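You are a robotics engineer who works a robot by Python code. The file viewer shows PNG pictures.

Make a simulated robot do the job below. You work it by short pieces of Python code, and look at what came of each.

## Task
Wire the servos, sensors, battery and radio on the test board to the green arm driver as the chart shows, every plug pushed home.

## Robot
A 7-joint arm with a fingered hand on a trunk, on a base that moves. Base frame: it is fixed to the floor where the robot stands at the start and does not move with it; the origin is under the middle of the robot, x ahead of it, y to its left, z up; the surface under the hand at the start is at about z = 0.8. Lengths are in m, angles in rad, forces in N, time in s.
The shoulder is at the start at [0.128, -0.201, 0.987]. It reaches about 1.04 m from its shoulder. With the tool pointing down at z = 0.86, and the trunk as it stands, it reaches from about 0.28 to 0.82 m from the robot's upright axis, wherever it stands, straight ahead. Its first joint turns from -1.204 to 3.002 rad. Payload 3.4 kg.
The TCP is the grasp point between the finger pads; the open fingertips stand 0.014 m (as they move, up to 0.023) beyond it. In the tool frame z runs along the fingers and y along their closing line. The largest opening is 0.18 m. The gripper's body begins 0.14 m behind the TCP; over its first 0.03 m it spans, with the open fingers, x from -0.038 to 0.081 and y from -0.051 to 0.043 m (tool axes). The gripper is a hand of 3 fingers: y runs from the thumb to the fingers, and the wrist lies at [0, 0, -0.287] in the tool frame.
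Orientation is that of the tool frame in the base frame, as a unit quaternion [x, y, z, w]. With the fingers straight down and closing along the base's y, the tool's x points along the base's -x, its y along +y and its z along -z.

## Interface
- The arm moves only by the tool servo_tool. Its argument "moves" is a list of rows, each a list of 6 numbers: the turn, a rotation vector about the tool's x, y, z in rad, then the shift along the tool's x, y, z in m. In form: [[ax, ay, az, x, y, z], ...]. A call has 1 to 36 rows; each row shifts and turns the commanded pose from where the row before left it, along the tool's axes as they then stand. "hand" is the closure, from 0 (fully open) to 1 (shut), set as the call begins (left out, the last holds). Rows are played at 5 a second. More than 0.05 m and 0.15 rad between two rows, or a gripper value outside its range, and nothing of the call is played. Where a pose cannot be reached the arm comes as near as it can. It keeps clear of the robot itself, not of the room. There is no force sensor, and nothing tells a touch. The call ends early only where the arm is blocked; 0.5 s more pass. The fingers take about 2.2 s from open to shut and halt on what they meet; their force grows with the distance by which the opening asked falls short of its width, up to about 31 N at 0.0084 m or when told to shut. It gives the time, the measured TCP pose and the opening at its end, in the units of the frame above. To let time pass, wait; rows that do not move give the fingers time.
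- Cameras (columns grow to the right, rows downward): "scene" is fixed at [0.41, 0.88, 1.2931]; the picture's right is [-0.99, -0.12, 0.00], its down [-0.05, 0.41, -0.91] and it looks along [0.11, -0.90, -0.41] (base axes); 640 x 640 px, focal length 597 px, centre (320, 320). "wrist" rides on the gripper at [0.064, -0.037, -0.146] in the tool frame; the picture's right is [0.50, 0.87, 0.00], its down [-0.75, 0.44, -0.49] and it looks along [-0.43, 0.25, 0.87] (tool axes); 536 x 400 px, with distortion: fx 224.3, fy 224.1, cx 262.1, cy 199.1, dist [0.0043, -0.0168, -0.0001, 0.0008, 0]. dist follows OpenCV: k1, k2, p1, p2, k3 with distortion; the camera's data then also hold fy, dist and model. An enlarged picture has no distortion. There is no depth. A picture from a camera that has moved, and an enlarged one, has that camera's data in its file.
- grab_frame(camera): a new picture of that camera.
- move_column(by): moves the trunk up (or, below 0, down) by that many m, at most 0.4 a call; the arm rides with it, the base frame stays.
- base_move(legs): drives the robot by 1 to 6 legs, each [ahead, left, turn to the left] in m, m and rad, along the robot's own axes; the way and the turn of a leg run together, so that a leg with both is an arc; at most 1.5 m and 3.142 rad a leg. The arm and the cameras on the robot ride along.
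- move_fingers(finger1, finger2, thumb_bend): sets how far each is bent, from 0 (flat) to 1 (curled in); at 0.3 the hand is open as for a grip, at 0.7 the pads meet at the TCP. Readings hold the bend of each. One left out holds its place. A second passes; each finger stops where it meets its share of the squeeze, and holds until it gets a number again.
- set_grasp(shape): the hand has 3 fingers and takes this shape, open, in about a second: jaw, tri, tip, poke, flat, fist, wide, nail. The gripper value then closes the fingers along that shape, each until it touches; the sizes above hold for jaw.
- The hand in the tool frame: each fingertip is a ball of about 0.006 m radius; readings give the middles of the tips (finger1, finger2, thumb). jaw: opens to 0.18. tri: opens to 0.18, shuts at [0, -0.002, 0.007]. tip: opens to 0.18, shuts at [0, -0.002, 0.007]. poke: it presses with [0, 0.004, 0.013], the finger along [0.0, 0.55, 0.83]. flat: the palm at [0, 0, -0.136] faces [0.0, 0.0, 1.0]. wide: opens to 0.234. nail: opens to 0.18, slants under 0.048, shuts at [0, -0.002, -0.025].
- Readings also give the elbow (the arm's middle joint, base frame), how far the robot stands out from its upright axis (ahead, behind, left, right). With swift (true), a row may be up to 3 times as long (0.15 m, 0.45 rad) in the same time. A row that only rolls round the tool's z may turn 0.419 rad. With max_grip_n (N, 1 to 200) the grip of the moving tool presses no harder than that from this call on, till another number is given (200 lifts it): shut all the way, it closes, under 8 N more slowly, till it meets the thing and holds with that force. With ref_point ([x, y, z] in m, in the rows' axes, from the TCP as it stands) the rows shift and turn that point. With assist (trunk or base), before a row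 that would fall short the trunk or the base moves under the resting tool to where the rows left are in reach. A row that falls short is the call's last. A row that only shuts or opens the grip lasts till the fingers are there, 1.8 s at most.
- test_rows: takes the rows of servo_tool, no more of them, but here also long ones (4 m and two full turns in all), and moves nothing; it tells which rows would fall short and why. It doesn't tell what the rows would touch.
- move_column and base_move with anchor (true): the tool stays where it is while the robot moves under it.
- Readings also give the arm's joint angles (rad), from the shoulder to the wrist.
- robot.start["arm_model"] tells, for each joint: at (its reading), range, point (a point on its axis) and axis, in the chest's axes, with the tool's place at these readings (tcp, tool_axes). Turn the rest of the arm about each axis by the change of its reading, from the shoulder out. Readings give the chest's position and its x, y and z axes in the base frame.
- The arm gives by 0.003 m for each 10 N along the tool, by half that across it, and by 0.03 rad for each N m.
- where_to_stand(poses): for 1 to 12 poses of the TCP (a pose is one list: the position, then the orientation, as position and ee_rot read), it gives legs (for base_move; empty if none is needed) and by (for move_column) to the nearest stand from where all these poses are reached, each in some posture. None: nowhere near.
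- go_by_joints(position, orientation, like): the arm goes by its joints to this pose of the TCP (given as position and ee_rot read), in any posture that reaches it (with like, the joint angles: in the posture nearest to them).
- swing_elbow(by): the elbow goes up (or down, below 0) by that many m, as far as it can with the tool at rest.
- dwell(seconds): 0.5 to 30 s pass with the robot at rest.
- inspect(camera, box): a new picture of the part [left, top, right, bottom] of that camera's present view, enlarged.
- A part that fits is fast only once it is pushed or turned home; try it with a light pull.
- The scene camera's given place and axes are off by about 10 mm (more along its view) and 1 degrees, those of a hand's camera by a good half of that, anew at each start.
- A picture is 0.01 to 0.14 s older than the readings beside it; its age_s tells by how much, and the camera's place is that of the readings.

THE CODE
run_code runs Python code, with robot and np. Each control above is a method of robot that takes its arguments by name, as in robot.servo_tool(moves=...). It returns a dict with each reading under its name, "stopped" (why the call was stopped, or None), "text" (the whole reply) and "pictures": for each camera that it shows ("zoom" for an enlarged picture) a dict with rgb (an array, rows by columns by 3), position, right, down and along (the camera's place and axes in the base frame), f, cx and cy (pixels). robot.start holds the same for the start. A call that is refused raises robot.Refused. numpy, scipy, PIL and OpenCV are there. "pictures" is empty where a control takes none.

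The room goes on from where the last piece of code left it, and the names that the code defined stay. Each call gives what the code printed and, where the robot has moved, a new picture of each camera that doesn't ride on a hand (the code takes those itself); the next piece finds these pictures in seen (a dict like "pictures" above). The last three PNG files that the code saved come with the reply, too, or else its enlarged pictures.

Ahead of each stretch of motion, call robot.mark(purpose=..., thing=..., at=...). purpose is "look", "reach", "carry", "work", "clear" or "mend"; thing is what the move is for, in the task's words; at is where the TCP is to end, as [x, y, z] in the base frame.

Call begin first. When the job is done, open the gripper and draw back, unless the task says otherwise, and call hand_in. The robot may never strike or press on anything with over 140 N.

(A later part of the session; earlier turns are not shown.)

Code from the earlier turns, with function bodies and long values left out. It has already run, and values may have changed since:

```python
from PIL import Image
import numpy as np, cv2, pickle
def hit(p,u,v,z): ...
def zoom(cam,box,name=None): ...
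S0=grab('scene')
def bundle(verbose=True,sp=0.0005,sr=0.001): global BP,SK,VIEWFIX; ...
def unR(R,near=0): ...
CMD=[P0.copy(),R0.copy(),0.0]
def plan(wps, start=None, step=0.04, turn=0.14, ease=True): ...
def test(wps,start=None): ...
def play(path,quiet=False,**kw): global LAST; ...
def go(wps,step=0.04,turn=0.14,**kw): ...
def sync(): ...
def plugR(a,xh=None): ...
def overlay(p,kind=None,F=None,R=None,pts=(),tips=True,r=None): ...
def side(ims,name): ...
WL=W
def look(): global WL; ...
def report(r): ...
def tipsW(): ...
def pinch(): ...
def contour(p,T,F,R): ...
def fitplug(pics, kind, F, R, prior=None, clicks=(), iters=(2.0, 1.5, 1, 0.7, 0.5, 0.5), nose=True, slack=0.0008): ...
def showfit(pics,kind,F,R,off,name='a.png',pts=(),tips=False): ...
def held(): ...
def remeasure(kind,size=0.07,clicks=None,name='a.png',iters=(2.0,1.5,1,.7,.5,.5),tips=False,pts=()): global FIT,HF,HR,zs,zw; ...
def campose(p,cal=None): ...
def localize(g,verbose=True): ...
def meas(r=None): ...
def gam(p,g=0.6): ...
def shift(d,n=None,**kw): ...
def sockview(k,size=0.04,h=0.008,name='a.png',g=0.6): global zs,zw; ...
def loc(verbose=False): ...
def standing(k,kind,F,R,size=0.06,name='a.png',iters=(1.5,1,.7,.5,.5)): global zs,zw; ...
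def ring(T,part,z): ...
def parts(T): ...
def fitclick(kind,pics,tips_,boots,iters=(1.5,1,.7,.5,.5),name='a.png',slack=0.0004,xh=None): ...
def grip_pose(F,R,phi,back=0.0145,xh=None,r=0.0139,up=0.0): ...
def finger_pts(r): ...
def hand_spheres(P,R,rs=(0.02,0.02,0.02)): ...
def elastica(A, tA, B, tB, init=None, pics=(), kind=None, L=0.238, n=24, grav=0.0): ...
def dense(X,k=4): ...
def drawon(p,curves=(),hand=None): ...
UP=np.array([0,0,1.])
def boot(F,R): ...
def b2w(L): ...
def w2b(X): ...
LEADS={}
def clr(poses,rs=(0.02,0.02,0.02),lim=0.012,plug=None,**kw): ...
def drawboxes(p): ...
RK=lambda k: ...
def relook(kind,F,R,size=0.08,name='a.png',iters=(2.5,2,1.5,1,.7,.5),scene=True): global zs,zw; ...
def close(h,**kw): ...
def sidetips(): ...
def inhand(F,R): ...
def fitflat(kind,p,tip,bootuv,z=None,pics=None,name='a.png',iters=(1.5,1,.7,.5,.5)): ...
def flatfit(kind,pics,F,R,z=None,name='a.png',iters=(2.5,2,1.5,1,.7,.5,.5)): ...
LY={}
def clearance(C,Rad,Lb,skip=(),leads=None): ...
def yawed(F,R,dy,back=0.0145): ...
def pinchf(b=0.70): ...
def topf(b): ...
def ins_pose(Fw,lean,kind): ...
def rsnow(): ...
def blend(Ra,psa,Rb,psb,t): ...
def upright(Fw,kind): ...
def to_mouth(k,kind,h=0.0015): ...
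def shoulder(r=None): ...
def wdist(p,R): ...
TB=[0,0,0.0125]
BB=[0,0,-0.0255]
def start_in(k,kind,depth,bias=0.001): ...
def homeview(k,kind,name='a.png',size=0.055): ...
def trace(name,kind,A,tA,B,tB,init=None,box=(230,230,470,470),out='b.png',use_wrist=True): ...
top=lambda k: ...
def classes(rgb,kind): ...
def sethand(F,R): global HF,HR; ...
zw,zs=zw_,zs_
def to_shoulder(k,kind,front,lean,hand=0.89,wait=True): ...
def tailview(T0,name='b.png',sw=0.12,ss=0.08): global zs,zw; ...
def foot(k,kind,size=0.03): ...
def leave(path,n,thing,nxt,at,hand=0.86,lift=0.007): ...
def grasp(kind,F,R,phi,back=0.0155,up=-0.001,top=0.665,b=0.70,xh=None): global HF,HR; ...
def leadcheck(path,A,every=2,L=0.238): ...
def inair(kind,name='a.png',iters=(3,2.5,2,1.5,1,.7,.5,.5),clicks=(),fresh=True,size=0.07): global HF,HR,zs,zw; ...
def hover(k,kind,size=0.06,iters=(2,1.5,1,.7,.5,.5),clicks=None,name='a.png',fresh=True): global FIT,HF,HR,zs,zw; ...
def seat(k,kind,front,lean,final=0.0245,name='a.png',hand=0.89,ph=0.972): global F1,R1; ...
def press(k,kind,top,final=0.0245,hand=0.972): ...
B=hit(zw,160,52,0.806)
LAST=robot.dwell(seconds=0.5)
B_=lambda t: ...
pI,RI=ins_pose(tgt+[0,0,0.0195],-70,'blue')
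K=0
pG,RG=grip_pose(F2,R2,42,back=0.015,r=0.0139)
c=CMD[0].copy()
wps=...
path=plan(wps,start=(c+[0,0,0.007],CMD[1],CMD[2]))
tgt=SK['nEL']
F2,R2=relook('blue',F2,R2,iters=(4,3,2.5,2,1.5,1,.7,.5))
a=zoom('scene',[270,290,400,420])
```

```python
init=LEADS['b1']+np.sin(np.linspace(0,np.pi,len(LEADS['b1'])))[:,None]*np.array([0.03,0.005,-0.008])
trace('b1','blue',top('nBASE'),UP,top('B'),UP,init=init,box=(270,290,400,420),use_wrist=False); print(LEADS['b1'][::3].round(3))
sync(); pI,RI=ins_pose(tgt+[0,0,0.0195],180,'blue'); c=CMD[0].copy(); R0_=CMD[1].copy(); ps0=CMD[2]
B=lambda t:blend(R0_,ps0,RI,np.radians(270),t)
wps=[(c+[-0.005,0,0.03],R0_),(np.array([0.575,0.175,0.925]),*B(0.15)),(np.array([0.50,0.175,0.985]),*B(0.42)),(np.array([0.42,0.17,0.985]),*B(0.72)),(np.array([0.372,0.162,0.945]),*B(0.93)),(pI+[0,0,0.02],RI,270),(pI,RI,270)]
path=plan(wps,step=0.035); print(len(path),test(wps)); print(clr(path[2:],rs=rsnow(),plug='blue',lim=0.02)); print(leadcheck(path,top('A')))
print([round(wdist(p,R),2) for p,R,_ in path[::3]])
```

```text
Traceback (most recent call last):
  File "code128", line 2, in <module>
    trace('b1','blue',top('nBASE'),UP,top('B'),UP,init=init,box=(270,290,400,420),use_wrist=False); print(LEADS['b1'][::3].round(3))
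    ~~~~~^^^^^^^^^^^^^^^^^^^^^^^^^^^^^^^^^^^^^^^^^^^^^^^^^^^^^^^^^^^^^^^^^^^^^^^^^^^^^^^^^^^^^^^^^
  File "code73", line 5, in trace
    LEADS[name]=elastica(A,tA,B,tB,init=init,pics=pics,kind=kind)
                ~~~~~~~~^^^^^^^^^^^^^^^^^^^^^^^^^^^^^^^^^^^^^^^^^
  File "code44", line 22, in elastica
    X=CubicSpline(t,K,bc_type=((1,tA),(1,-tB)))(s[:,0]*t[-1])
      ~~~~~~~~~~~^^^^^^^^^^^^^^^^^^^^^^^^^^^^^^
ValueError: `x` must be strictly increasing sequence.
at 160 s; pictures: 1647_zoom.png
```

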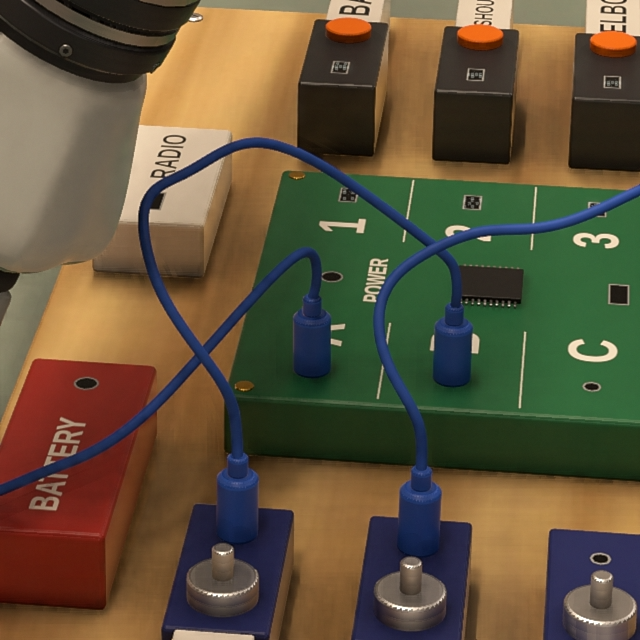

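```python
trace('b1','blue',top('nBASE'),UP,top('B'),UP,init=list(init[3:-3:3]),box=(270,290,400,420),use_wrist=False); print(LEADS['b1'][::3].round(3))
sync(); pI,RI=ins_pose(tgt+[0,0,0.0195],180,'blue'); c=CMD[0].copy(); R0_=CMD[1].copy(); ps0=CMD[2]
B=lambda t:blend(R0_,ps0,RI,np.radians(270),t)
wps=[(c+[-0.005,0,0.03],R0_),(np.array([0.575,0.175,0.925]),*B(0.15)),(np.array([0.50,0.175,0.985]),*B(0.42)),(np.array([0.42,0.17,0.985]),*B(0.72)),(np.array([0.372,0.162,0.945]),*B(0.93)),(pI+[0,0,0.02],RI,270),(pI,RI,270)]
path=plan(wps,step=0.035); print(len(path),test(wps)); print(clr(path[2:],rs=rsnow(),plug='blue',lim=0.02)); print(leadcheck(path,top('A')))
print([round(wdist(p,R),2) for p,R,_ in path[::3]])
```

```text
[[0.481 0.157 0.858]
 [0.488 0.161 0.886]
 [0.503 0.159 0.911]
 [0.506 0.138 0.93 ]
 [0.492 0.112 0.932]
 [0.473 0.091 0.924]
 [0.453 0.076 0.907]
 [0.434 0.067 0.887]
 [0.423 0.062 0.86 ]]
26 (9, 'every row is in reach')
{'lead b2': (15.0, 'f1.1', 23), 'sensor': (5.7, 'tip', 23), 'knob': (18.2, 'tip', 23)}
['0.175/r64/18f0.0', '0.164/r59/18f0.0', '0.158/r56/18f0.0', '0.160/r57/18f0.0', '0.165/r59/19f1.0', '0.164/r58/18f1.0', '0.163/r57/18f1.0', '0.165/r56/17f1.0', '0.169/r53/16f1.0', '0.172/r47/16f1.0', '0.167/r48/16f1.0', '0.149/r56/16f1.0', '0.134/r57/17f1.0']
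[np.float64(0.52), np.float64(0.51), np.float64(0.5), np.float64(0.5), np.float64(0.48), np.float64(0.46), np.float64(0.44), np.float64(0.42), np.float64(0.38)]
at 160 s; pictures: scene, b.png
```

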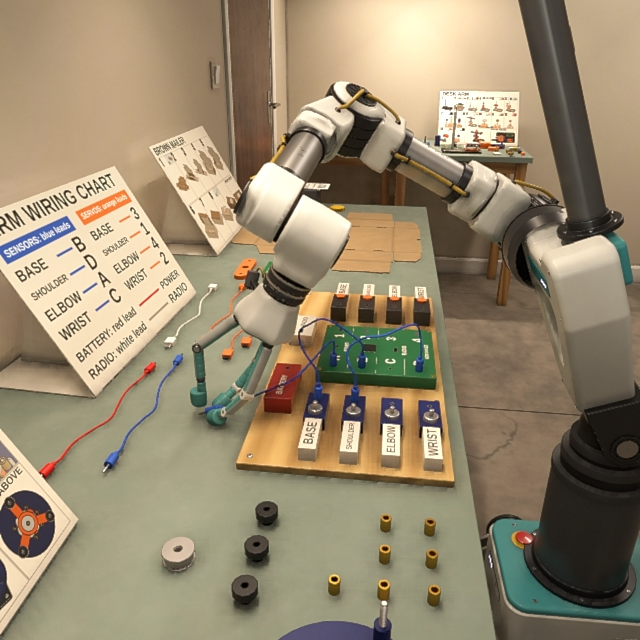

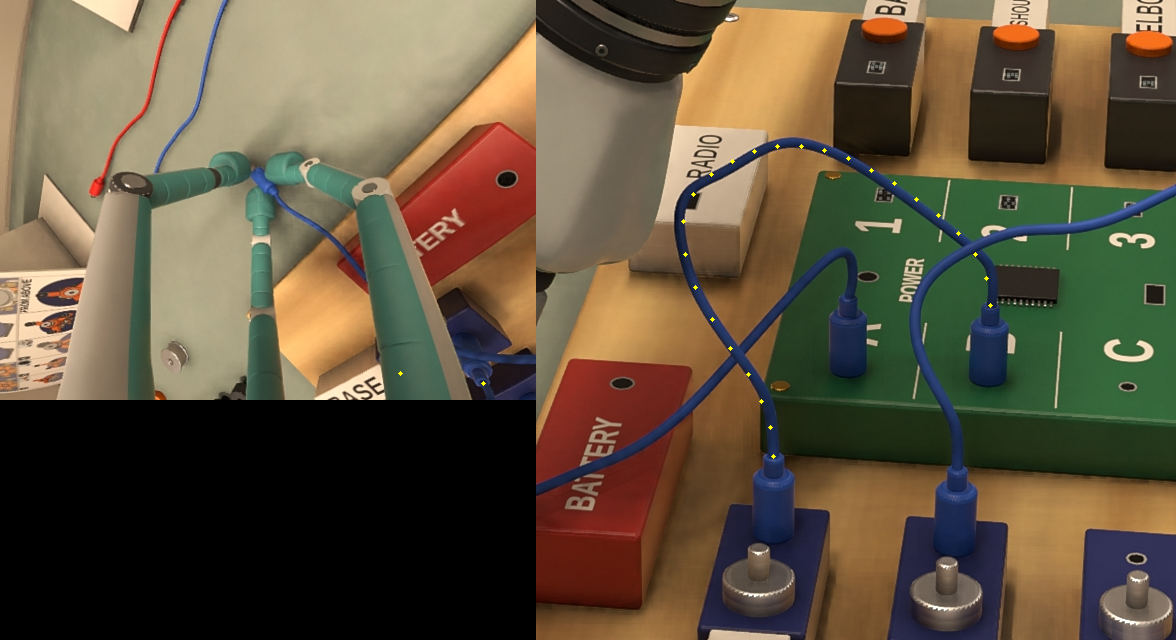

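```python
def gap(): 
    t=np.array(LAST['fingertips']); return np.linalg.norm(t[0]-t[1]) if K==0 else np.linalg.norm(t[2]-t[1])
robot.mark(purpose='carry',thing='blue lead plug to the ELBOW sensor',at=pI.tolist())
play(path[:4])
if gap()>0.017:
    play(path[4:-3]); loc(); inair('blue')
```

```text
t 161.9 stop None p [0.5902 0.1734 0.9103] err mm [ 1.1 -0.5  1.6] (read [ 1.1 -0.5 -0.2] ) mrad [4.4 6.4 0.2] q [ 2.6   0.03 -1.74  1.59 -1.44  1.4   1.21]
   bend [0.68, 0.68, 0.65] tips [[8.8, 4.2, 8.0], [-10.0, 3.0, 9.1], [0.4, -18.6, 7.1]]
t 166.2 stop None p [0.3717 0.1611 0.9453] err mm [-0.3 -0.9  0.5] (read [-0.5  0.2  0.3] ) mrad [0.1 1.8 1.2] q [ 2.74 -0.14 -1.35  1.96 -1.39  1.73 -0.81]
   bend [0.68, 0.68, 0.65] tips [[8.8, 4.2, 8.0], [-10.0, 3.0, 9.1], [0.4, -18.6, 7.1]]
  n 10 true err mm [-0.3  0.8  0.6] front above [ 1.   4.  95.3]
[-0.2  0.1 -0.1] [40, 33]
phi 40.1 skew 5.8 pinch side/up/back [-0.1 -1.  12.5] x axis [-0.99 -0.06  0.08]
at 166 s; pictures: scene, a.png
```

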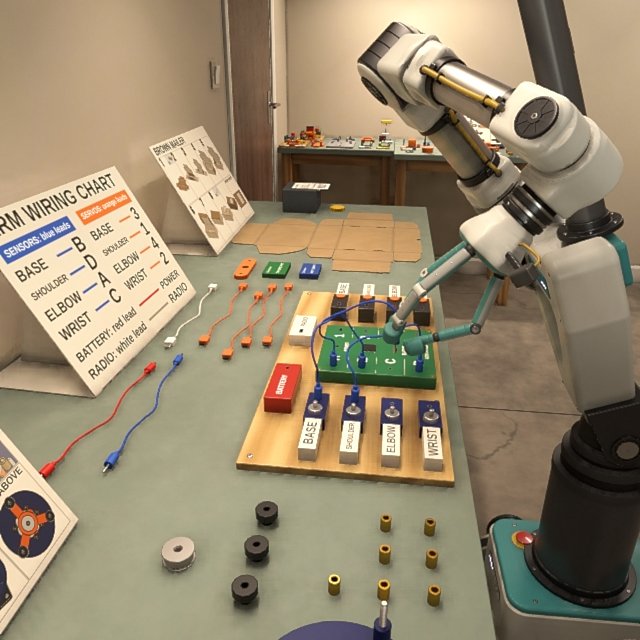

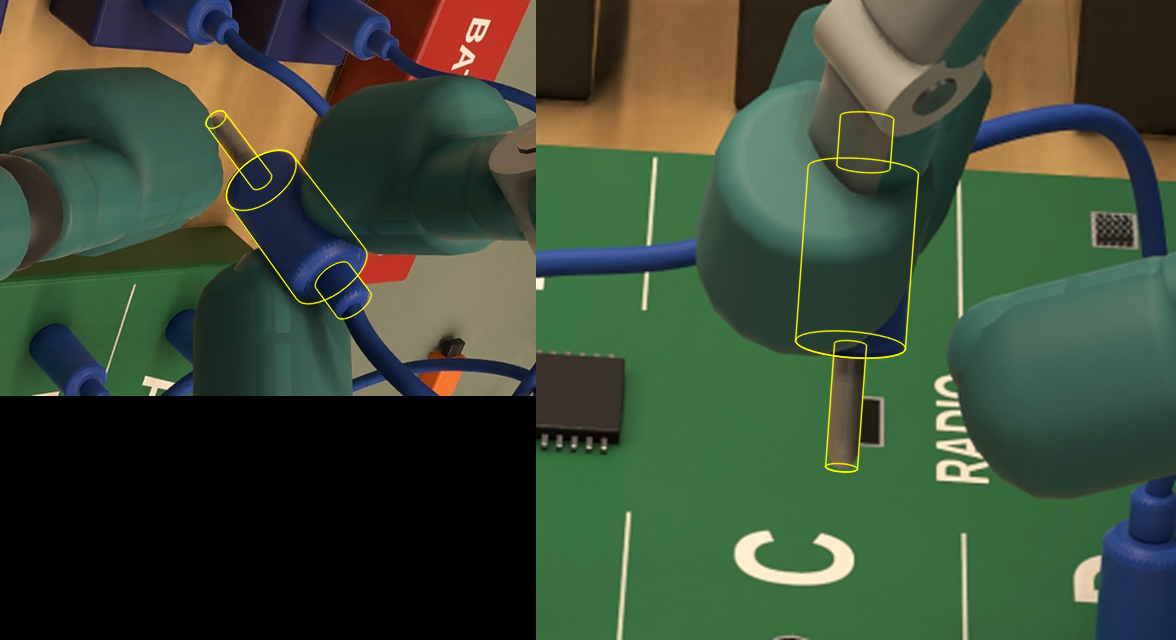

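```python
sync(); pI,RI=ins_pose(tgt+[0,0,0.0195],180,'blue')
go([(pI+[0,0,0.02],RI),(pI,RI)],step=0.025); hover('nEL','blue',iters=(1.5,1,.7,.5,.5))
```

```text
t 167.8 stop None p [0.3712 0.1589 0.8691] err mm [ 1.2 -1.6  0.6] (read [ 1.4 -1.  -0.8] ) mrad [-1.6  0.6 -4.8] q [ 2.68 -0.28 -1.47  1.99 -1.46  1.7  -0.93]
   bend [0.68, 0.68, 0.65] tips [[8.8, 4.2, 8.0], [-10.0, 3.0, 9.1], [0.4, -18.6, 7.1]]
  n 8 true err mm [ 0.4 -0.9  0.4] front above [ 0.4 -0.9 19.9]
phi 40.7 skew 2.8 pinch side/up/back [ 0.8 -0.8 13.4] x axis [-1.   -0.03  0.04]
tip offset [ 0.2 -3.3  5. ] top leans [0.6 3.1]  [24, 9] off [ 0.1 -0.  -0. ]
at 168 s; pictures: scene, a.png
```

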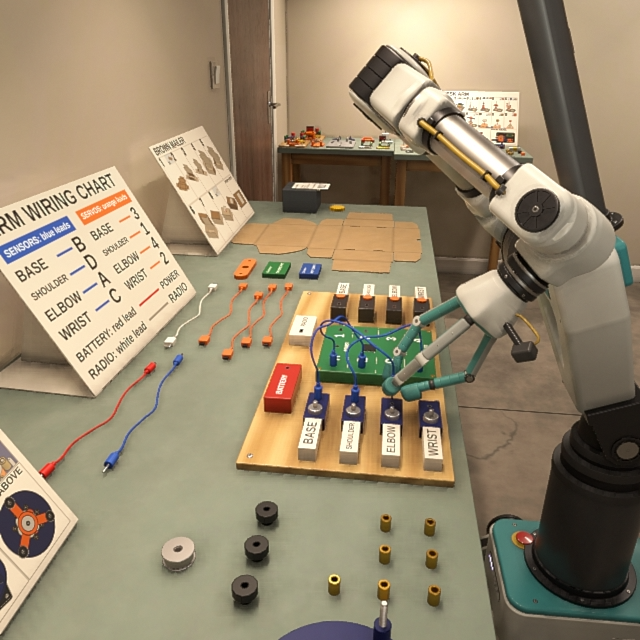

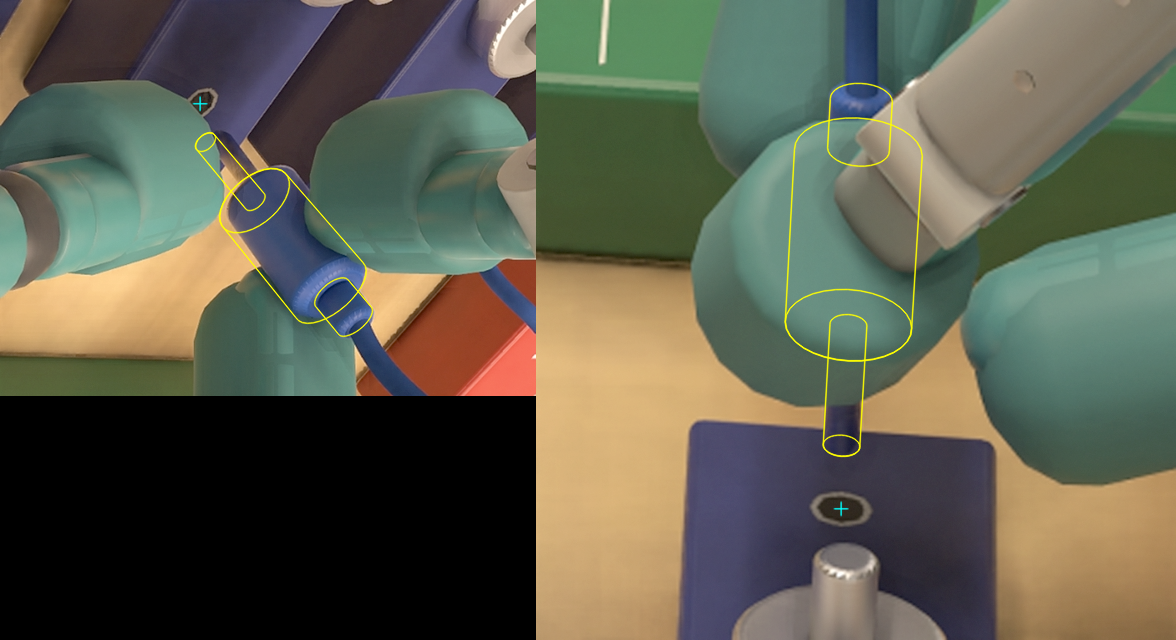

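```python
hover('nEL','blue',fresh=False,iters=(.7,.5,.5),clicks=[('s',TB,(307,432)),('s',BB,(326,97)),('w',TB,(222,138)),('w',BB,(360,323))])
```

```text
phi 40.5 skew 5.4 pinch side/up/back [-0.1 -0.9 12.5] x axis [-1.   -0.06  0.07]
tip offset [ 0.3 -1.1  5.9] top leans [0.4 0.4]  [20, 11] off [ 0.1 -0.2  0.1]
at 168 s; pictures: a.png
```

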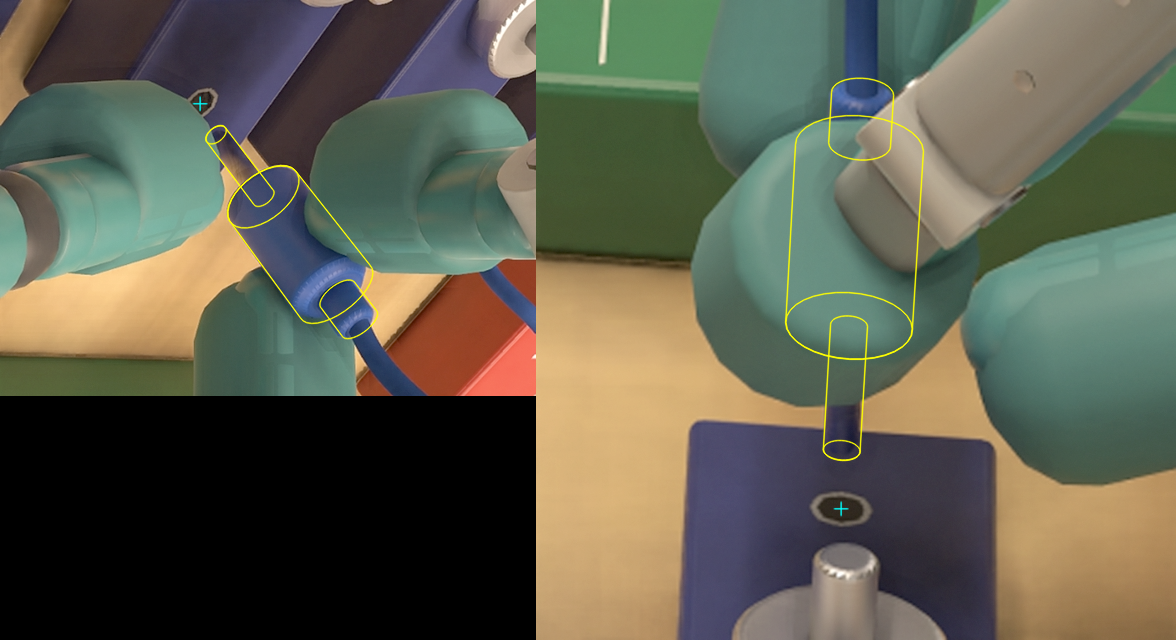

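```python
robot.mark(purpose='work',thing='blue lead plug into the ELBOW sensor',at=(CMD[0]+[0,0.001,-0.0135]).tolist())
start_in('nEL','blue',0.0075); loc(); F,R=held(); sockview('nEL',size=0.055,h=0.014); print(np.round((F-SK['nEL'])*1e3,1))
side([overlay(gam(p,0.7),'blue',F,R,tips=False) for p in (zw,zs)],'a.png')
```

```text
t 169.1 stop None p [0.3693 0.1617 0.8555] err mm [ 0.1  0.9 -0.1] (read [-0.   1.  -0.4] ) mrad [ 0.5 -1.2 -2.6] q [ 2.66 -0.3  -1.49  2.   -1.47  1.69 -0.9 ]
   bend [0.68, 0.68, 0.65] tips [[8.4, 4.8, 7.6], [-9.5, 4.1, 8.9], [0.4, -18.6, 7.1]]
  n 5 true err mm [-0.   1.1  0.6] front above [-0.9  1.3  7.1]
[-0.9  1.3  7.1]
at 169 s; pictures: scene, a.png
```

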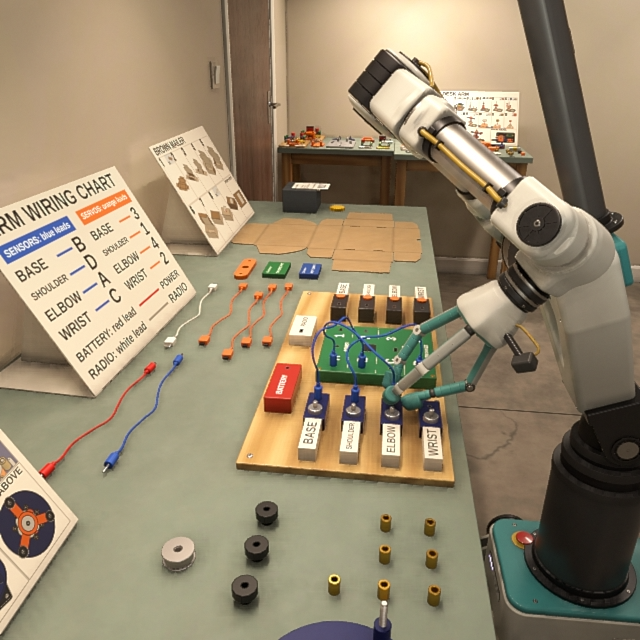

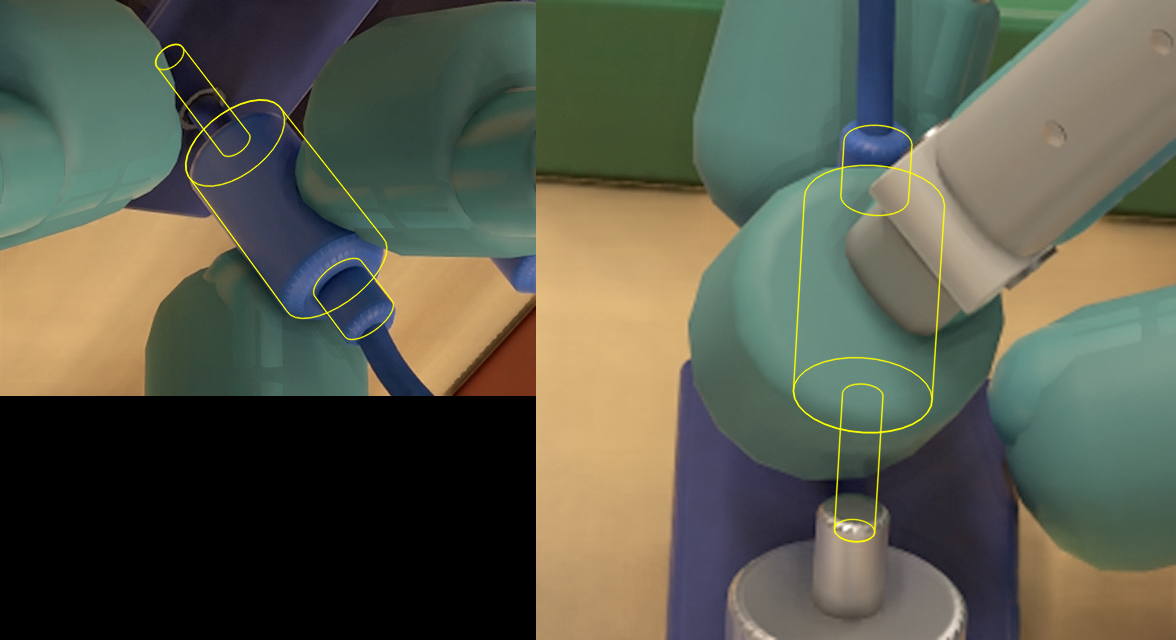

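```python
robot.mark(purpose='work',thing='press blue plug home in the ELBOW sensor',at=(SK['nEL']+[0,0,0.03]).tolist())
seat('nEL','blue',0.0085,180,final=0.022,ph=0.985)
Image.fromarray(foot('nEL','blue')).save('c.png')
```

```text
t 171.0 stop None p [0.3784 0.1584 0.8777] err mm [ 1.  -1.2  1.6] (read [ 1.3 -0.9  1. ] ) mrad [-0.2  2.8  6. ] q [ 2.31  0.02 -1.43  1.77 -1.19  1.64 -1.36]
   bend [0.66, 0.66, 0.65] tips [[14.3, 8.3, 6.5], [-14.0, 8.2, 7.3], [-0.2, -17.1, 7.1]]
  n 2 true err mm [0.8 0.7 0.6] front above [-4.4  1.4 26.9]
front [0.5 0.3 6.7] top leans deg [0.  3.8] [48, 63]
t 173.6 stop None p [0.3768 0.1596 0.8658] err mm [-0.7 -0.4 11.4] (read [-0.4  0.8 12.5] ) mrad [ 4.8 -5.7 -1.3] q [ 2.29  0.02 -1.44  1.78 -1.21  1.62 -1.35]
   bend [0.7, 0.7, 0.7] tips [[4.5, 1.6, 8.0], [-5.9, 4.8, 7.8], [0.1, -4.6, 6.7]]
  n 9 true err mm [-1.1  0.7 12.3] front above [-6.1  2.  16.9]
tcp over socket [-1.   1.1 34.3]
at 174 s; pictures: scene, b.png, a.png, c.png
```

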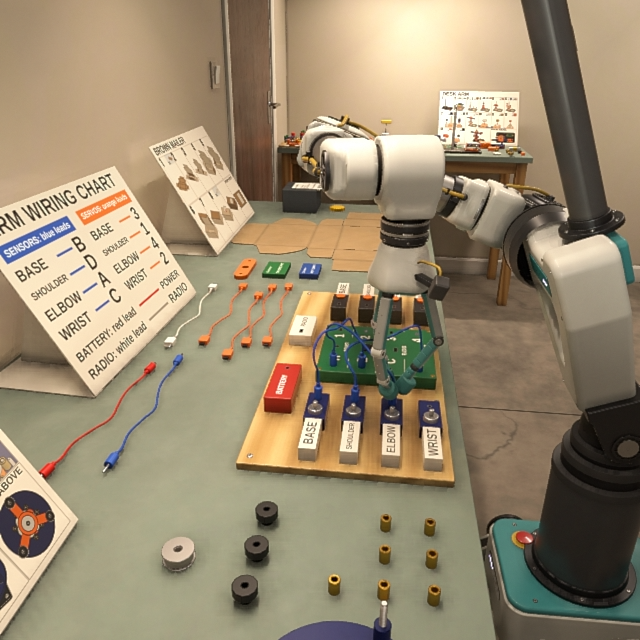

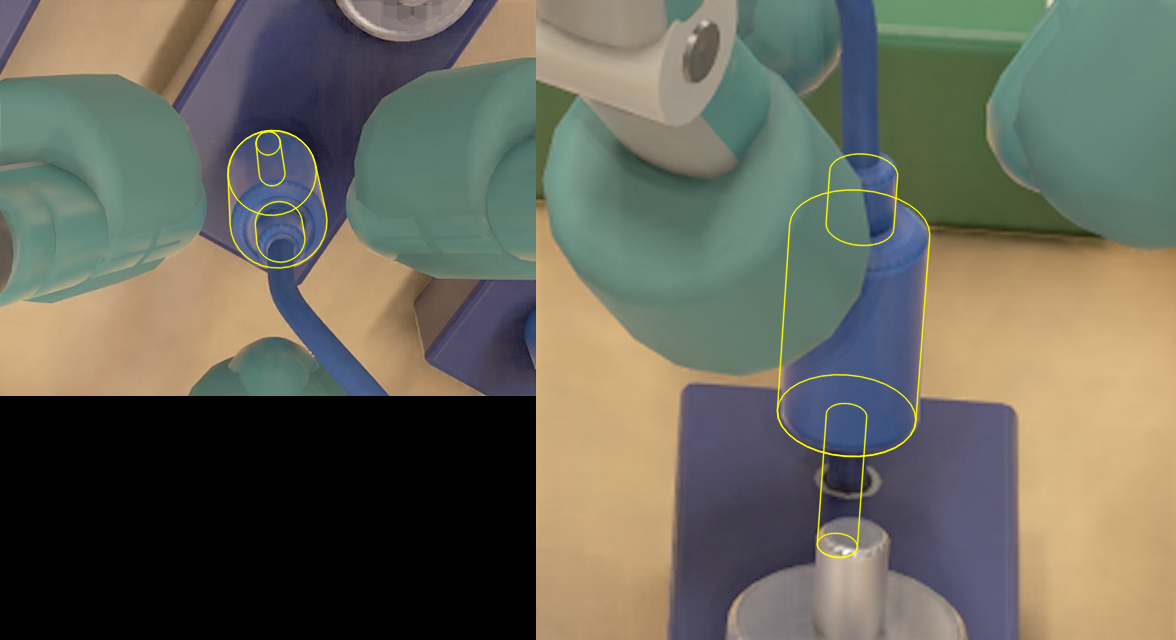

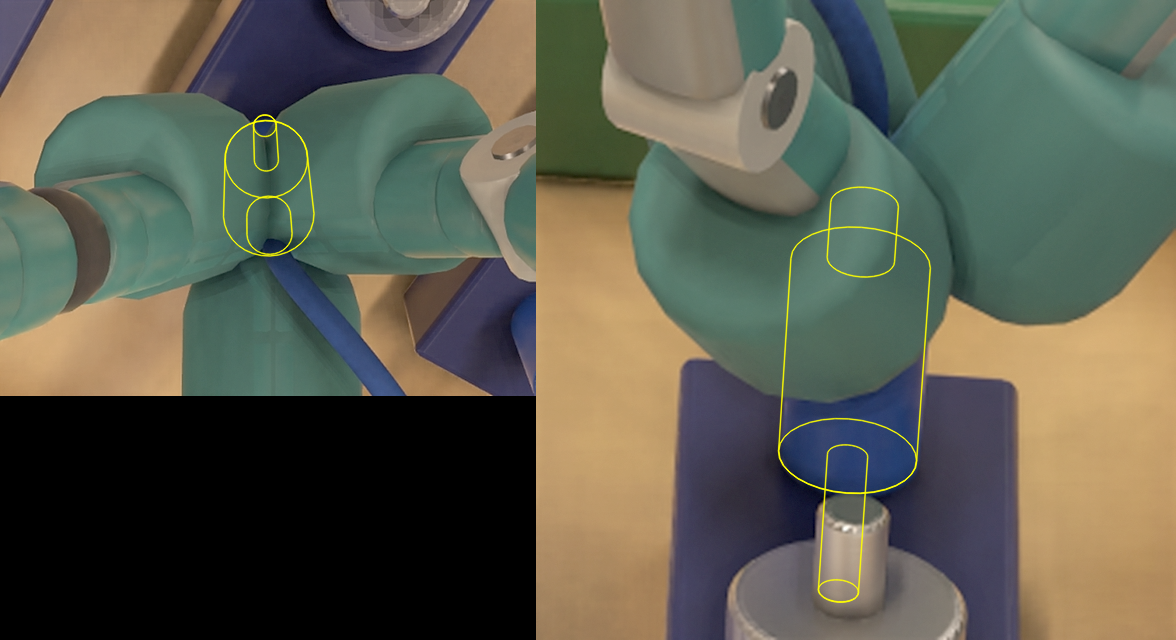

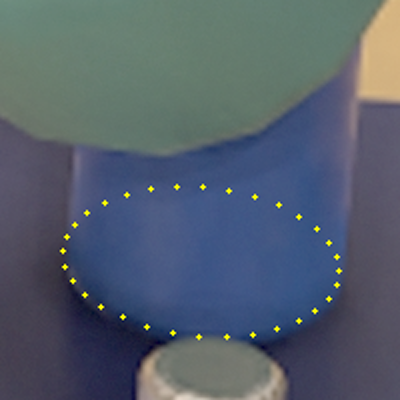

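```python
print({k:(v[0],v[1].round(4),round(np.degrees(np.arctan2(v[2][1,2],v[2][0,2])),1)) for k,v in LY.items()})
Fb,Rb=LY['b4f'][1:]
pG,RG=grip_pose(Fb,Rb,43,back=0.015,r=0.0139); print(pG,wdist(pG,RG),np.degrees(unR(RG,np.pi)[1]))
HF,HR=RG.T@(Fb-pG),RG.T@Rb
for ln in (180,195,210,225,240):
    p_,R_=ins_pose(SK['nWR']+[0,0,0.007],ln,'blue'); print(ln,round(wdist(p_,R_),3),clr([(p_,R_)],rs=(0.012,0.012,0.0174),lim=0.015),test([(p_+[0,0,0.1],R_,ln+90),(p_,R_,ln+90)]))
for uv in [(385,527),(430,533),(384,560),(431,565),(334,592),(384,597),(266,520),(256,554),(244,597),(178,560),(237,467),(455,485)]: print(uv,hit(S0,*uv,0.8).round(3))
a=zoom('scene',[0,330,480,640],'a.png')
```

```text
{'b4n': ('blue', array([0.7315, 0.3003, 0.8063]), np.float64(89.2)), 'b4f': ('blue', array([0.726 , 0.0136, 0.8055]), np.float64(-91.9)), 'o1n': ('orange', array([ 0.594 , -0.056 ,  0.8048]), np.float64(90.0)), 'o2n': ('orange', array([ 0.6305, -0.048 ,  0.8048]), np.float64(90.0)), 'o3n': ('orange', array([0.654 , 0.    , 0.8048]), np.float64(90.0)), 'o4n': ('orange', array([ 0.7067, -0.047 ,  0.8048]), np.float64(90.0))}
[0.7266 0.029  0.8154] 0.7494090186934474 358.0780196203035
180 0.368 {'sensor': (0.4, 'f2.0', 0), 'knob': (10.6, 'f0.0', 0), 'shaft': (10.9, 'f0.0', 0)} (3, 'every row is in reach')
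195 0.316 {'sensor': (0.0, 'f2.0', 0), 'knob': (10.9, 'f0.0', 0), 'shaft': (12.0, 'f0.0', 0)} (3, "would fall short: row 3 (row 3: the arm would meet the robot's body; short by 0.077 m and 0.035 rad; the last pose is in reach with the trunk moved by 0.2 m; with assist the robot looks for a place from which the rows are in reach)")
210 0.269 {'sensor': (-0.7, 'f2.0', 0), 'knob': (11.7, 'f0.0', 0), 'shaft': (13.4, 'f0.0', 0)} (4, "would fall short: row 3, 4 (row 3: the arm would meet the robot's body; short by 0.011 m and 0.157 rad; the last pose is in reach with the trunk moved by 0.15 m; with assist the robot looks for a place from which the rows are in reach)")
225 0.234 {'sensor': (-0.8, 'f2.0', 0), 'knob': (12.9, 'f0.0', 0)} (4, "would fall short: row 3, 4 (row 3: the arm would meet the robot's body; short by 0.019 m and 0.262 rad; the last pose is in reach with the trunk moved by 0.1 m; with assist the robot looks for a place from which the rows are in reach)")
240 0.219 {'sensor': (-0.8, 'f2.0', 0), 'knob': (14.6, 'f0.0', 0), 'lead b2': (6.4, 'f1.2', 0)} (5, "would fall short: row 4, 5 (row 4: the arm would meet the robot's body; short by 0.008 m and 0.157 rad; the last pose is in reach with the trunk moved by 0.15 m; with assist the robot looks for a place from which the rows are in reach)")
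(385, 527) [0.386 0.363 0.8  ]
(430, 533) [0.336 0.367 0.8  ]
(384, 560) [0.387 0.411 0.8  ]
(431, 565) [0.338 0.412 0.8  ]
(334, 592) [0.435 0.456 0.8  ]
(384, 597) [0.387 0.457 0.8  ]
(266, 520) [0.519 0.367 0.8  ]
(256, 554) [0.521 0.417 0.8  ]
(244, 597) [0.522 0.471 0.8  ]
(178, 560) [0.6   0.433 0.8  ]
(237, 467) [0.572 0.279 0.8  ]
(455, 485) [0.3   0.284 0.8  ]
at 174 s; pictures: scene, a.png
```

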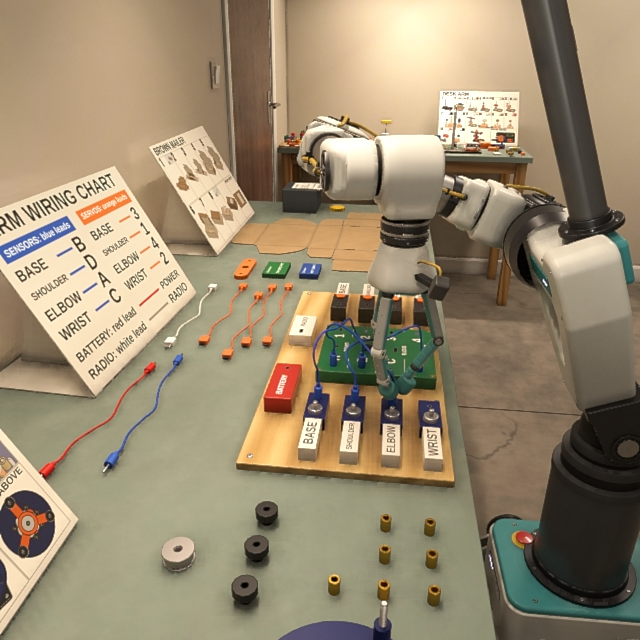

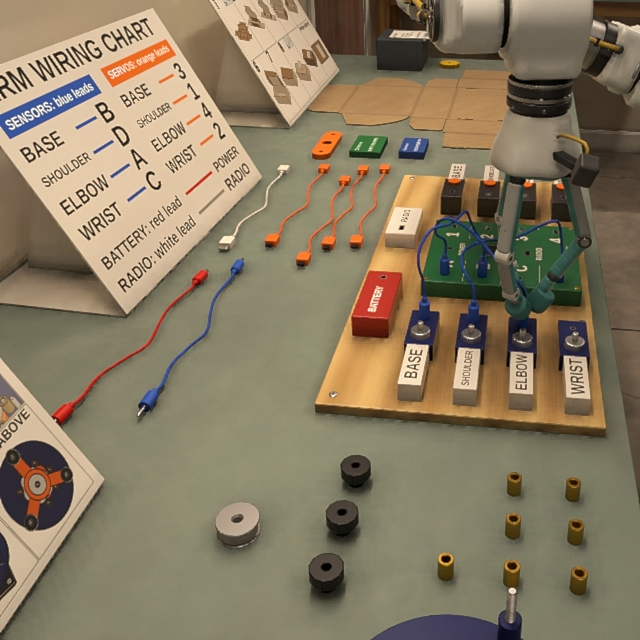

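```python
LEADS['b3']=elastica(top('A'),UP,top('nEL'),UP); print(LEADS['b3'][::3].round(3))
Fb,Rb=LY['b4n'][1:]
pG,RG=grip_pose(Fb,Rb,43,back=0.015,r=0.0139); print(pG,wdist(pG,RG),np.degrees(unR(RG,np.pi)[1]))
c=CMD[0].copy(); c[2]=meas()[0][2]; B=lambda t:blend(CMD[1],CMD[2],RG,np.radians(179),t)
wps=[(c+[-0.006,0.004,0.03],CMD[1]),(np.array([0.385,0.205,0.935]),*B(0.08)),(np.array([0.50,0.255,0.935]),*B(0.35)),(np.array([0.69,0.275,0.875]),*B(0.88)),(pG+[0,0,0.02],RG,179)]
path=plan(wps,start=(c+[0,0,0.001],CMD[1],CMD[2])); print(len(path),test(wps)); print(clr(path[1:],rs=(0.019,0.019,0.019),lim=0.02,skip=('b4n',)))
# hypothetical tail north of the board
Rt_=plugR([np.cos(.94)*.946,np.sin(.94)*.946,-.325]); Ft_=np.array([0.446,0.324,0.806]); p_,R_=grip_pose(Ft_,Rt_,42,back=0.015); print(clr([(p_,R_)],lim=0.02),wdist(p_,R_))
HF,HR=RG.T@(Fb-pG),RG.T@Rb
for ln in (160,170,175):
    p_,R_=ins_pose(SK['nWR']+[0,0,0.007],ln,'blue'); print(ln,round(wdist(p_,R_),3),clr([(p_,R_)],rs=(0.012,0.012,0.0174),lim=0.015),test([(p_+[0,0,0.1],R_,ln+90),(p_,R_,ln+90)]))
```

```text
[[0.467 0.061 0.86 ]
 [0.464 0.064 0.889]
 [0.456 0.074 0.916]
 [0.441 0.09  0.936]
 [0.422 0.111 0.943]
 [0.402 0.132 0.935]
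 [0.388 0.148 0.914]
 [0.38  0.157 0.887]
 [0.377 0.16  0.858]]
[0.7313 0.2849 0.8161] 0.6619877328688138 179.16076478675748
16 (5, 'every row is in reach')
{'lead b3': (0.5, 'f1.0', 0), 'table': (18.2, 'f0.0', 14)}
{'table': (3.2, 'f0.0', 0), 'board': (-1.7, 'f0.0', 0), 'nlabel': (1.5, 'f0.1', 0)} 0.4702916807266502
160 0.437 {'sensor': (-0.1, 'f2.0', 0), 'knob': (9.7, 'f2.0', 0), 'shaft': (10.7, 'f0.0', 0)} (3, 'would fall short: row 3 (row 3: joint 1, 2 at its end (1 is at the shoulder); short by 0.019 m and 0.017 rad; the last pose is in reach with the trunk moved by 0.25 m; with assist the robot looks for a place from which the rows are in reach)')
170 0.403 {'sensor': (0.3, 'f2.0', 0), 'knob': (10.6, 'f0.0', 0), 'shaft': (10.6, 'f0.0', 0)} (3, 'every row is in reach')
175 0.385 {'sensor': (0.4, 'f2.0', 0), 'knob': (10.6, 'f0.0', 0), 'shaft': (10.7, 'f0.0', 0)} (3, 'every row is in reach')
at 174 s; pictures: scene
```

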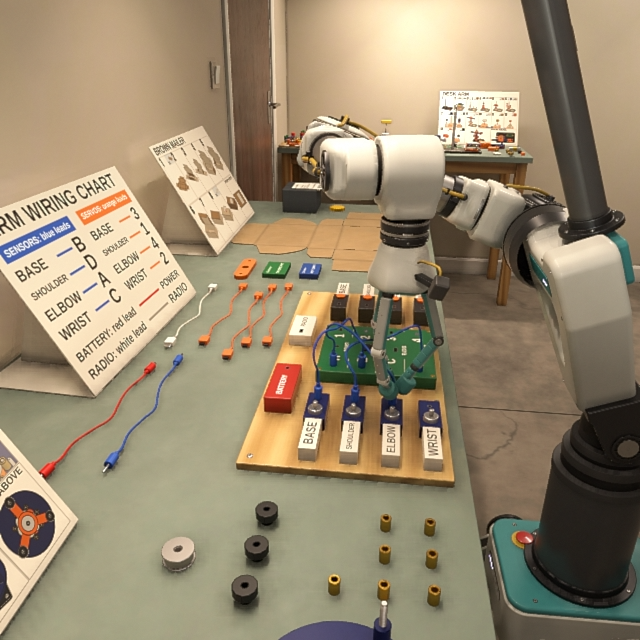

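```python
tgt=SK['nWR']
wps=[(c+[-0.010,0.004,0.03],CMD[1]),(np.array([0.38,0.205,0.935]),*B(0.08)),(np.array([0.50,0.255,0.935]),*B(0.35)),(np.array([0.69,0.275,0.875]),*B(0.88)),(pG+[0,0,0.02],RG,179)]
path=plan(wps,start=(c+[0,0,0.001],CMD[1],CMD[2]))
leave(path,3,'blue plug in the ELBOW sensor','plug of the WRIST sensor lead',pG,hand=0.865,lift=0.013)
Fb,Rb=relook('blue',Fb,Rb,iters=(4,3,2.5,2,1.5,1,.7,.5))
Image.fromarray(np.hstack([foot(k,'blue') for k in ('nEL','nSH','D')])).save('c.png')
```

```text
t 178.1 stop None p [0.7316 0.283  0.8364] err mm [ 0.3 -1.9  0.3] (read [ 1.4 -1.   0.3] ) mrad [-1.  -0.9 -0.6] q [ 1.9   0.1  -1.42  0.98 -1.13  1.04 -0.81]
   bend [0.64, 0.65, 0.64] tips [[15.9, 9.5, 7.1], [-15.9, 9.0, 7.1], [-0.3, -18.8, 6.9]]
no landmarks
  n 0 true err mm [ 0.3 -1.9  0.3] front above [406.5 137.6  -5.8]
F [0.7315 0.2996 0.8056] moved [-0.  -0.7 -0.7] head 88.3 pitch down 0.4 x [-0.9995  0.0302  0.0001] off [0.5 0.1 0.1] [65, 94]
at 178 s; pictures: scene, a.png, c.png
```

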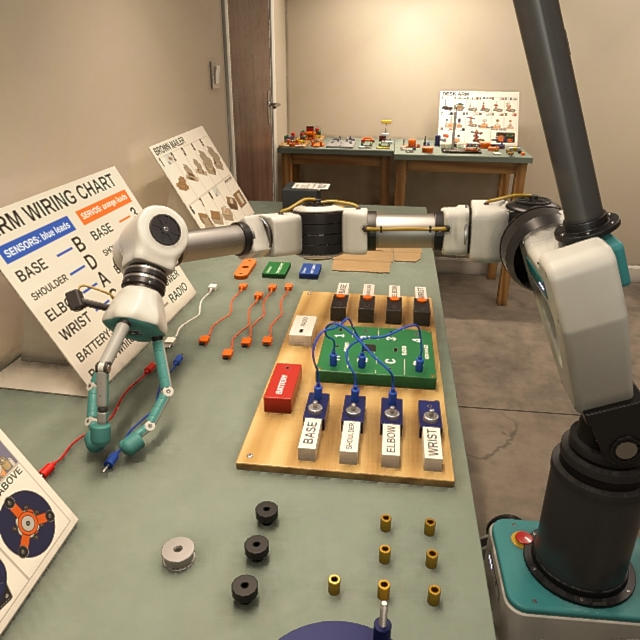

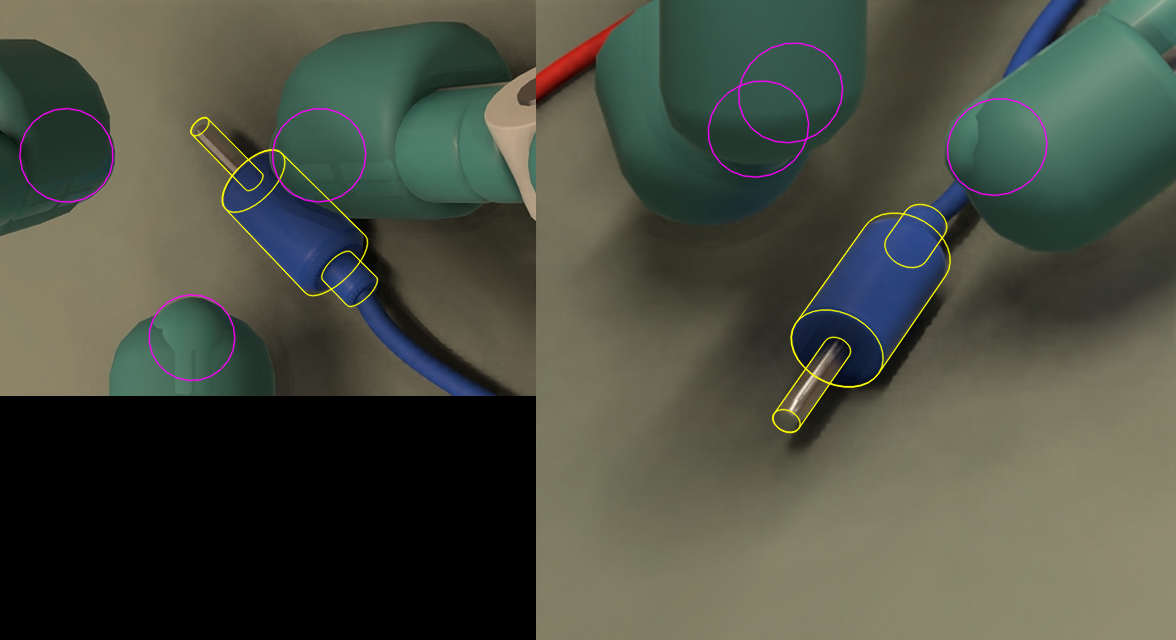

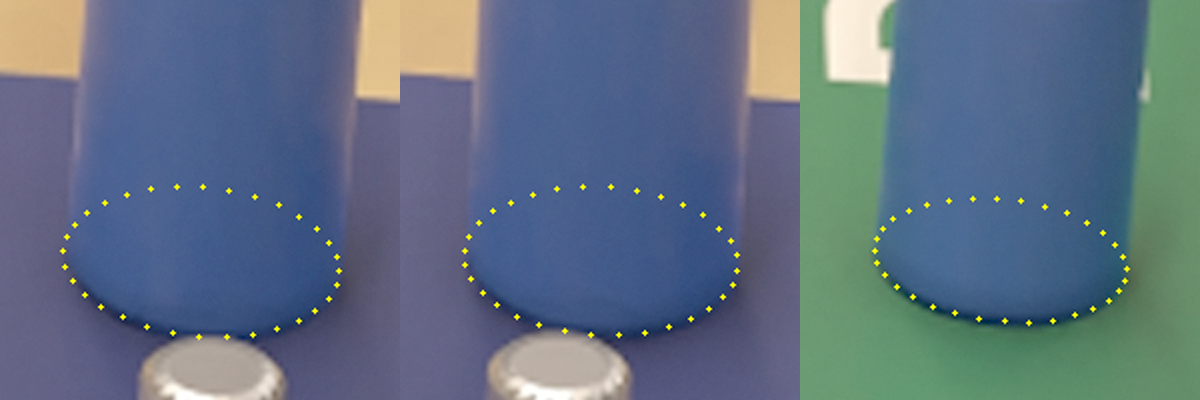

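```python
grasp('blue',Fb,plugR([Rb[0,2],Rb[1,2],0]),43,back=0.015,up=-0.0005,top=0.658)
```

```text
t 180.4 stop None p [0.73   0.2856 0.8181] err mm [-1.   1.4  3.1] (read [0.6 0.7 2.6] ) mrad [ 5.9  0.  -1. ] q [ 1.87  0.11 -1.43  1.   -1.15  1.   -0.8 ]
   bend [0.67, 0.67, 0.65] tips [[10.7, 5.0, 9.5], [-9.8, 5.3, 10.3], [0.8, -17.4, 6.9]]
no landmarks
  n 0 true err mm [-1.   1.4  3.1] front above [405.1 140.2 -24.1]
F [0.7303 0.3029 0.8063] moved [-1.2  1.2  0.7] head 88.1 pitch down 0.3 x [-0.9995  0.0324 -0.0008] off [0.9 0.4 0.1] [48, 44]
phi 42.3 skew 0.1 pinch side/up/back [ 0.7  1.2 13.5] x axis [-1. -0.  0.]
at 180 s; pictures: scene, a.png
```

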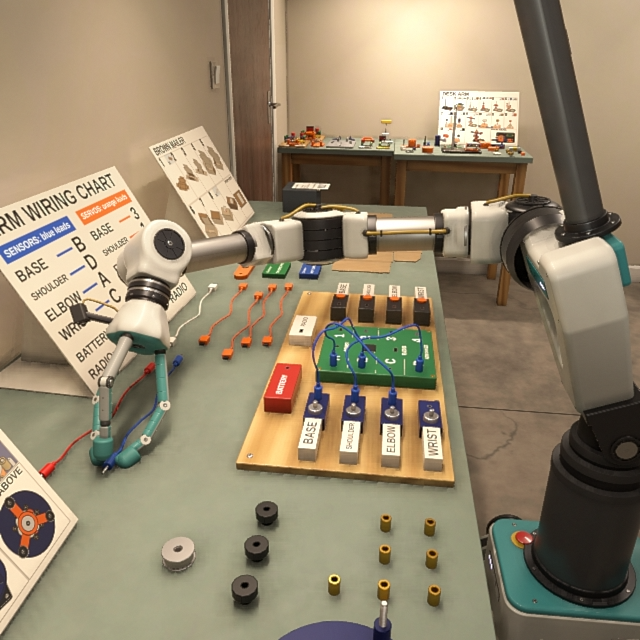

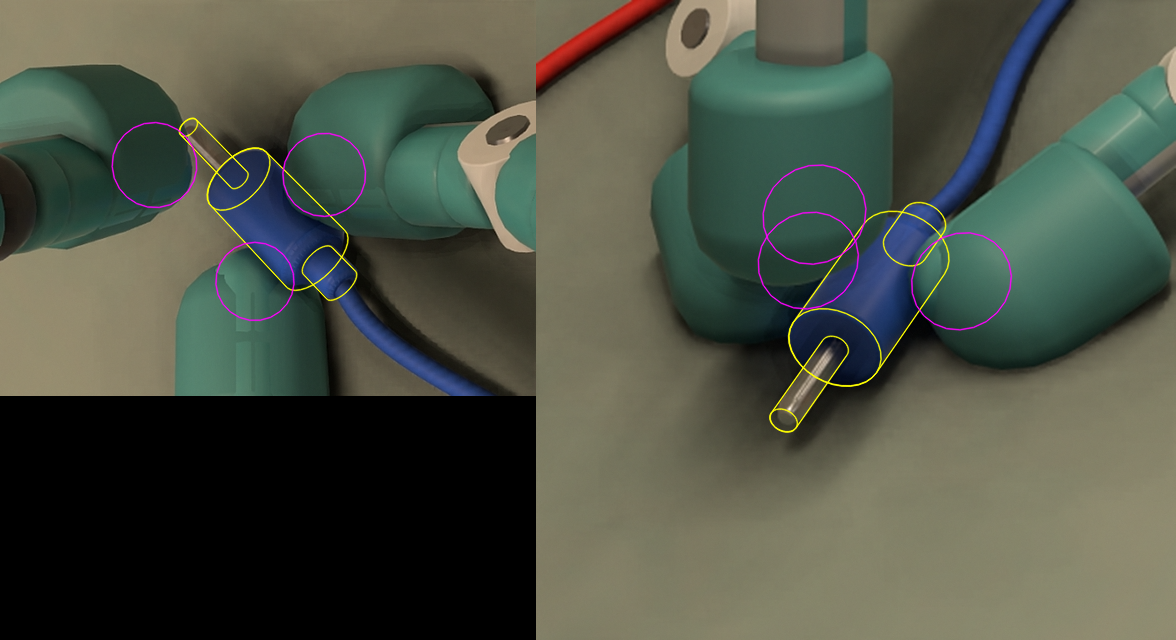

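```python
pI,RI=ins_pose(tgt+[0,0,0.0195],177,'blue'); c=CMD[0].copy(); R0_=CMD[1].copy(); ps0=CMD[2]
B=lambda t:blend(R0_,ps0,RI,np.radians(267),t)
wps=[(c+[0,0,0.035],R0_),(np.array([0.705,0.262,0.97]),*B(0.1)),(np.array([0.64,0.27,1.08]),*B(0.35)),(np.array([0.53,0.30,1.10]),*B(0.7)),(np.array([0.44,0.335,1.09]),*B(0.92))]
path=plan(wps,step=0.035); r=test(wps+[(np.array([0.37,0.25,0.99]),RI),(pI,RI)]); print(len(path),r,[round(float(wdist(p,R)),2) for p,R,_ in path[::3]])
if 'every row' in r[1]:
    robot.mark(purpose='carry',thing='blue lead to the WRIST sensor',at=pI.tolist())
    play(path[:3])
    if gap()>0.017: play(path[3:]); loc(); inair('blue')
```

```text
19 (9, 'every row is in reach') [0.65, 0.65, 0.64, 0.64, 0.62, 0.62, 0.63]
t 181.8 stop None p [0.7261 0.2767 0.8986] err mm [0.7 0.2 0.1] (read [2.2 0.1 0.4] ) mrad [ 4.5  1.7 -2.9] q [ 2.    0.11 -1.4   1.   -1.14  1.1  -0.76]
   bend [0.66, 0.66, 0.65] tips [[10.7, 7.7, 11.3], [-11.2, 7.9, 10.8], [0.8, -17.4, 6.9]]
t 185.8 stop None p [0.4397 0.3381 1.0898] err mm [-0.3  3.1 -0.2] (read [0.3 4.4 0.7] ) mrad [ 0.7 -5.2 -8.3] q [ 2.92 -0.41 -1.39  1.07 -1.36  1.72 -1.43]
   bend [0.68, 0.68, 0.65] tips [[8.1, 6.5, 9.8], [-8.0, 7.0, 9.8], [0.8, -17.4, 6.9]]
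  n 4 true err mm [0.4 4.1 0.5] front above [125.8 179.1 240.3]
[-0. -0. -0.] [11]
phi 39.4 skew 0.3 pinch side/up/back [ 0.  -0.6 14.5] x axis [-1. -0.  0.]
at 186 s; pictures: scene, a.png
```

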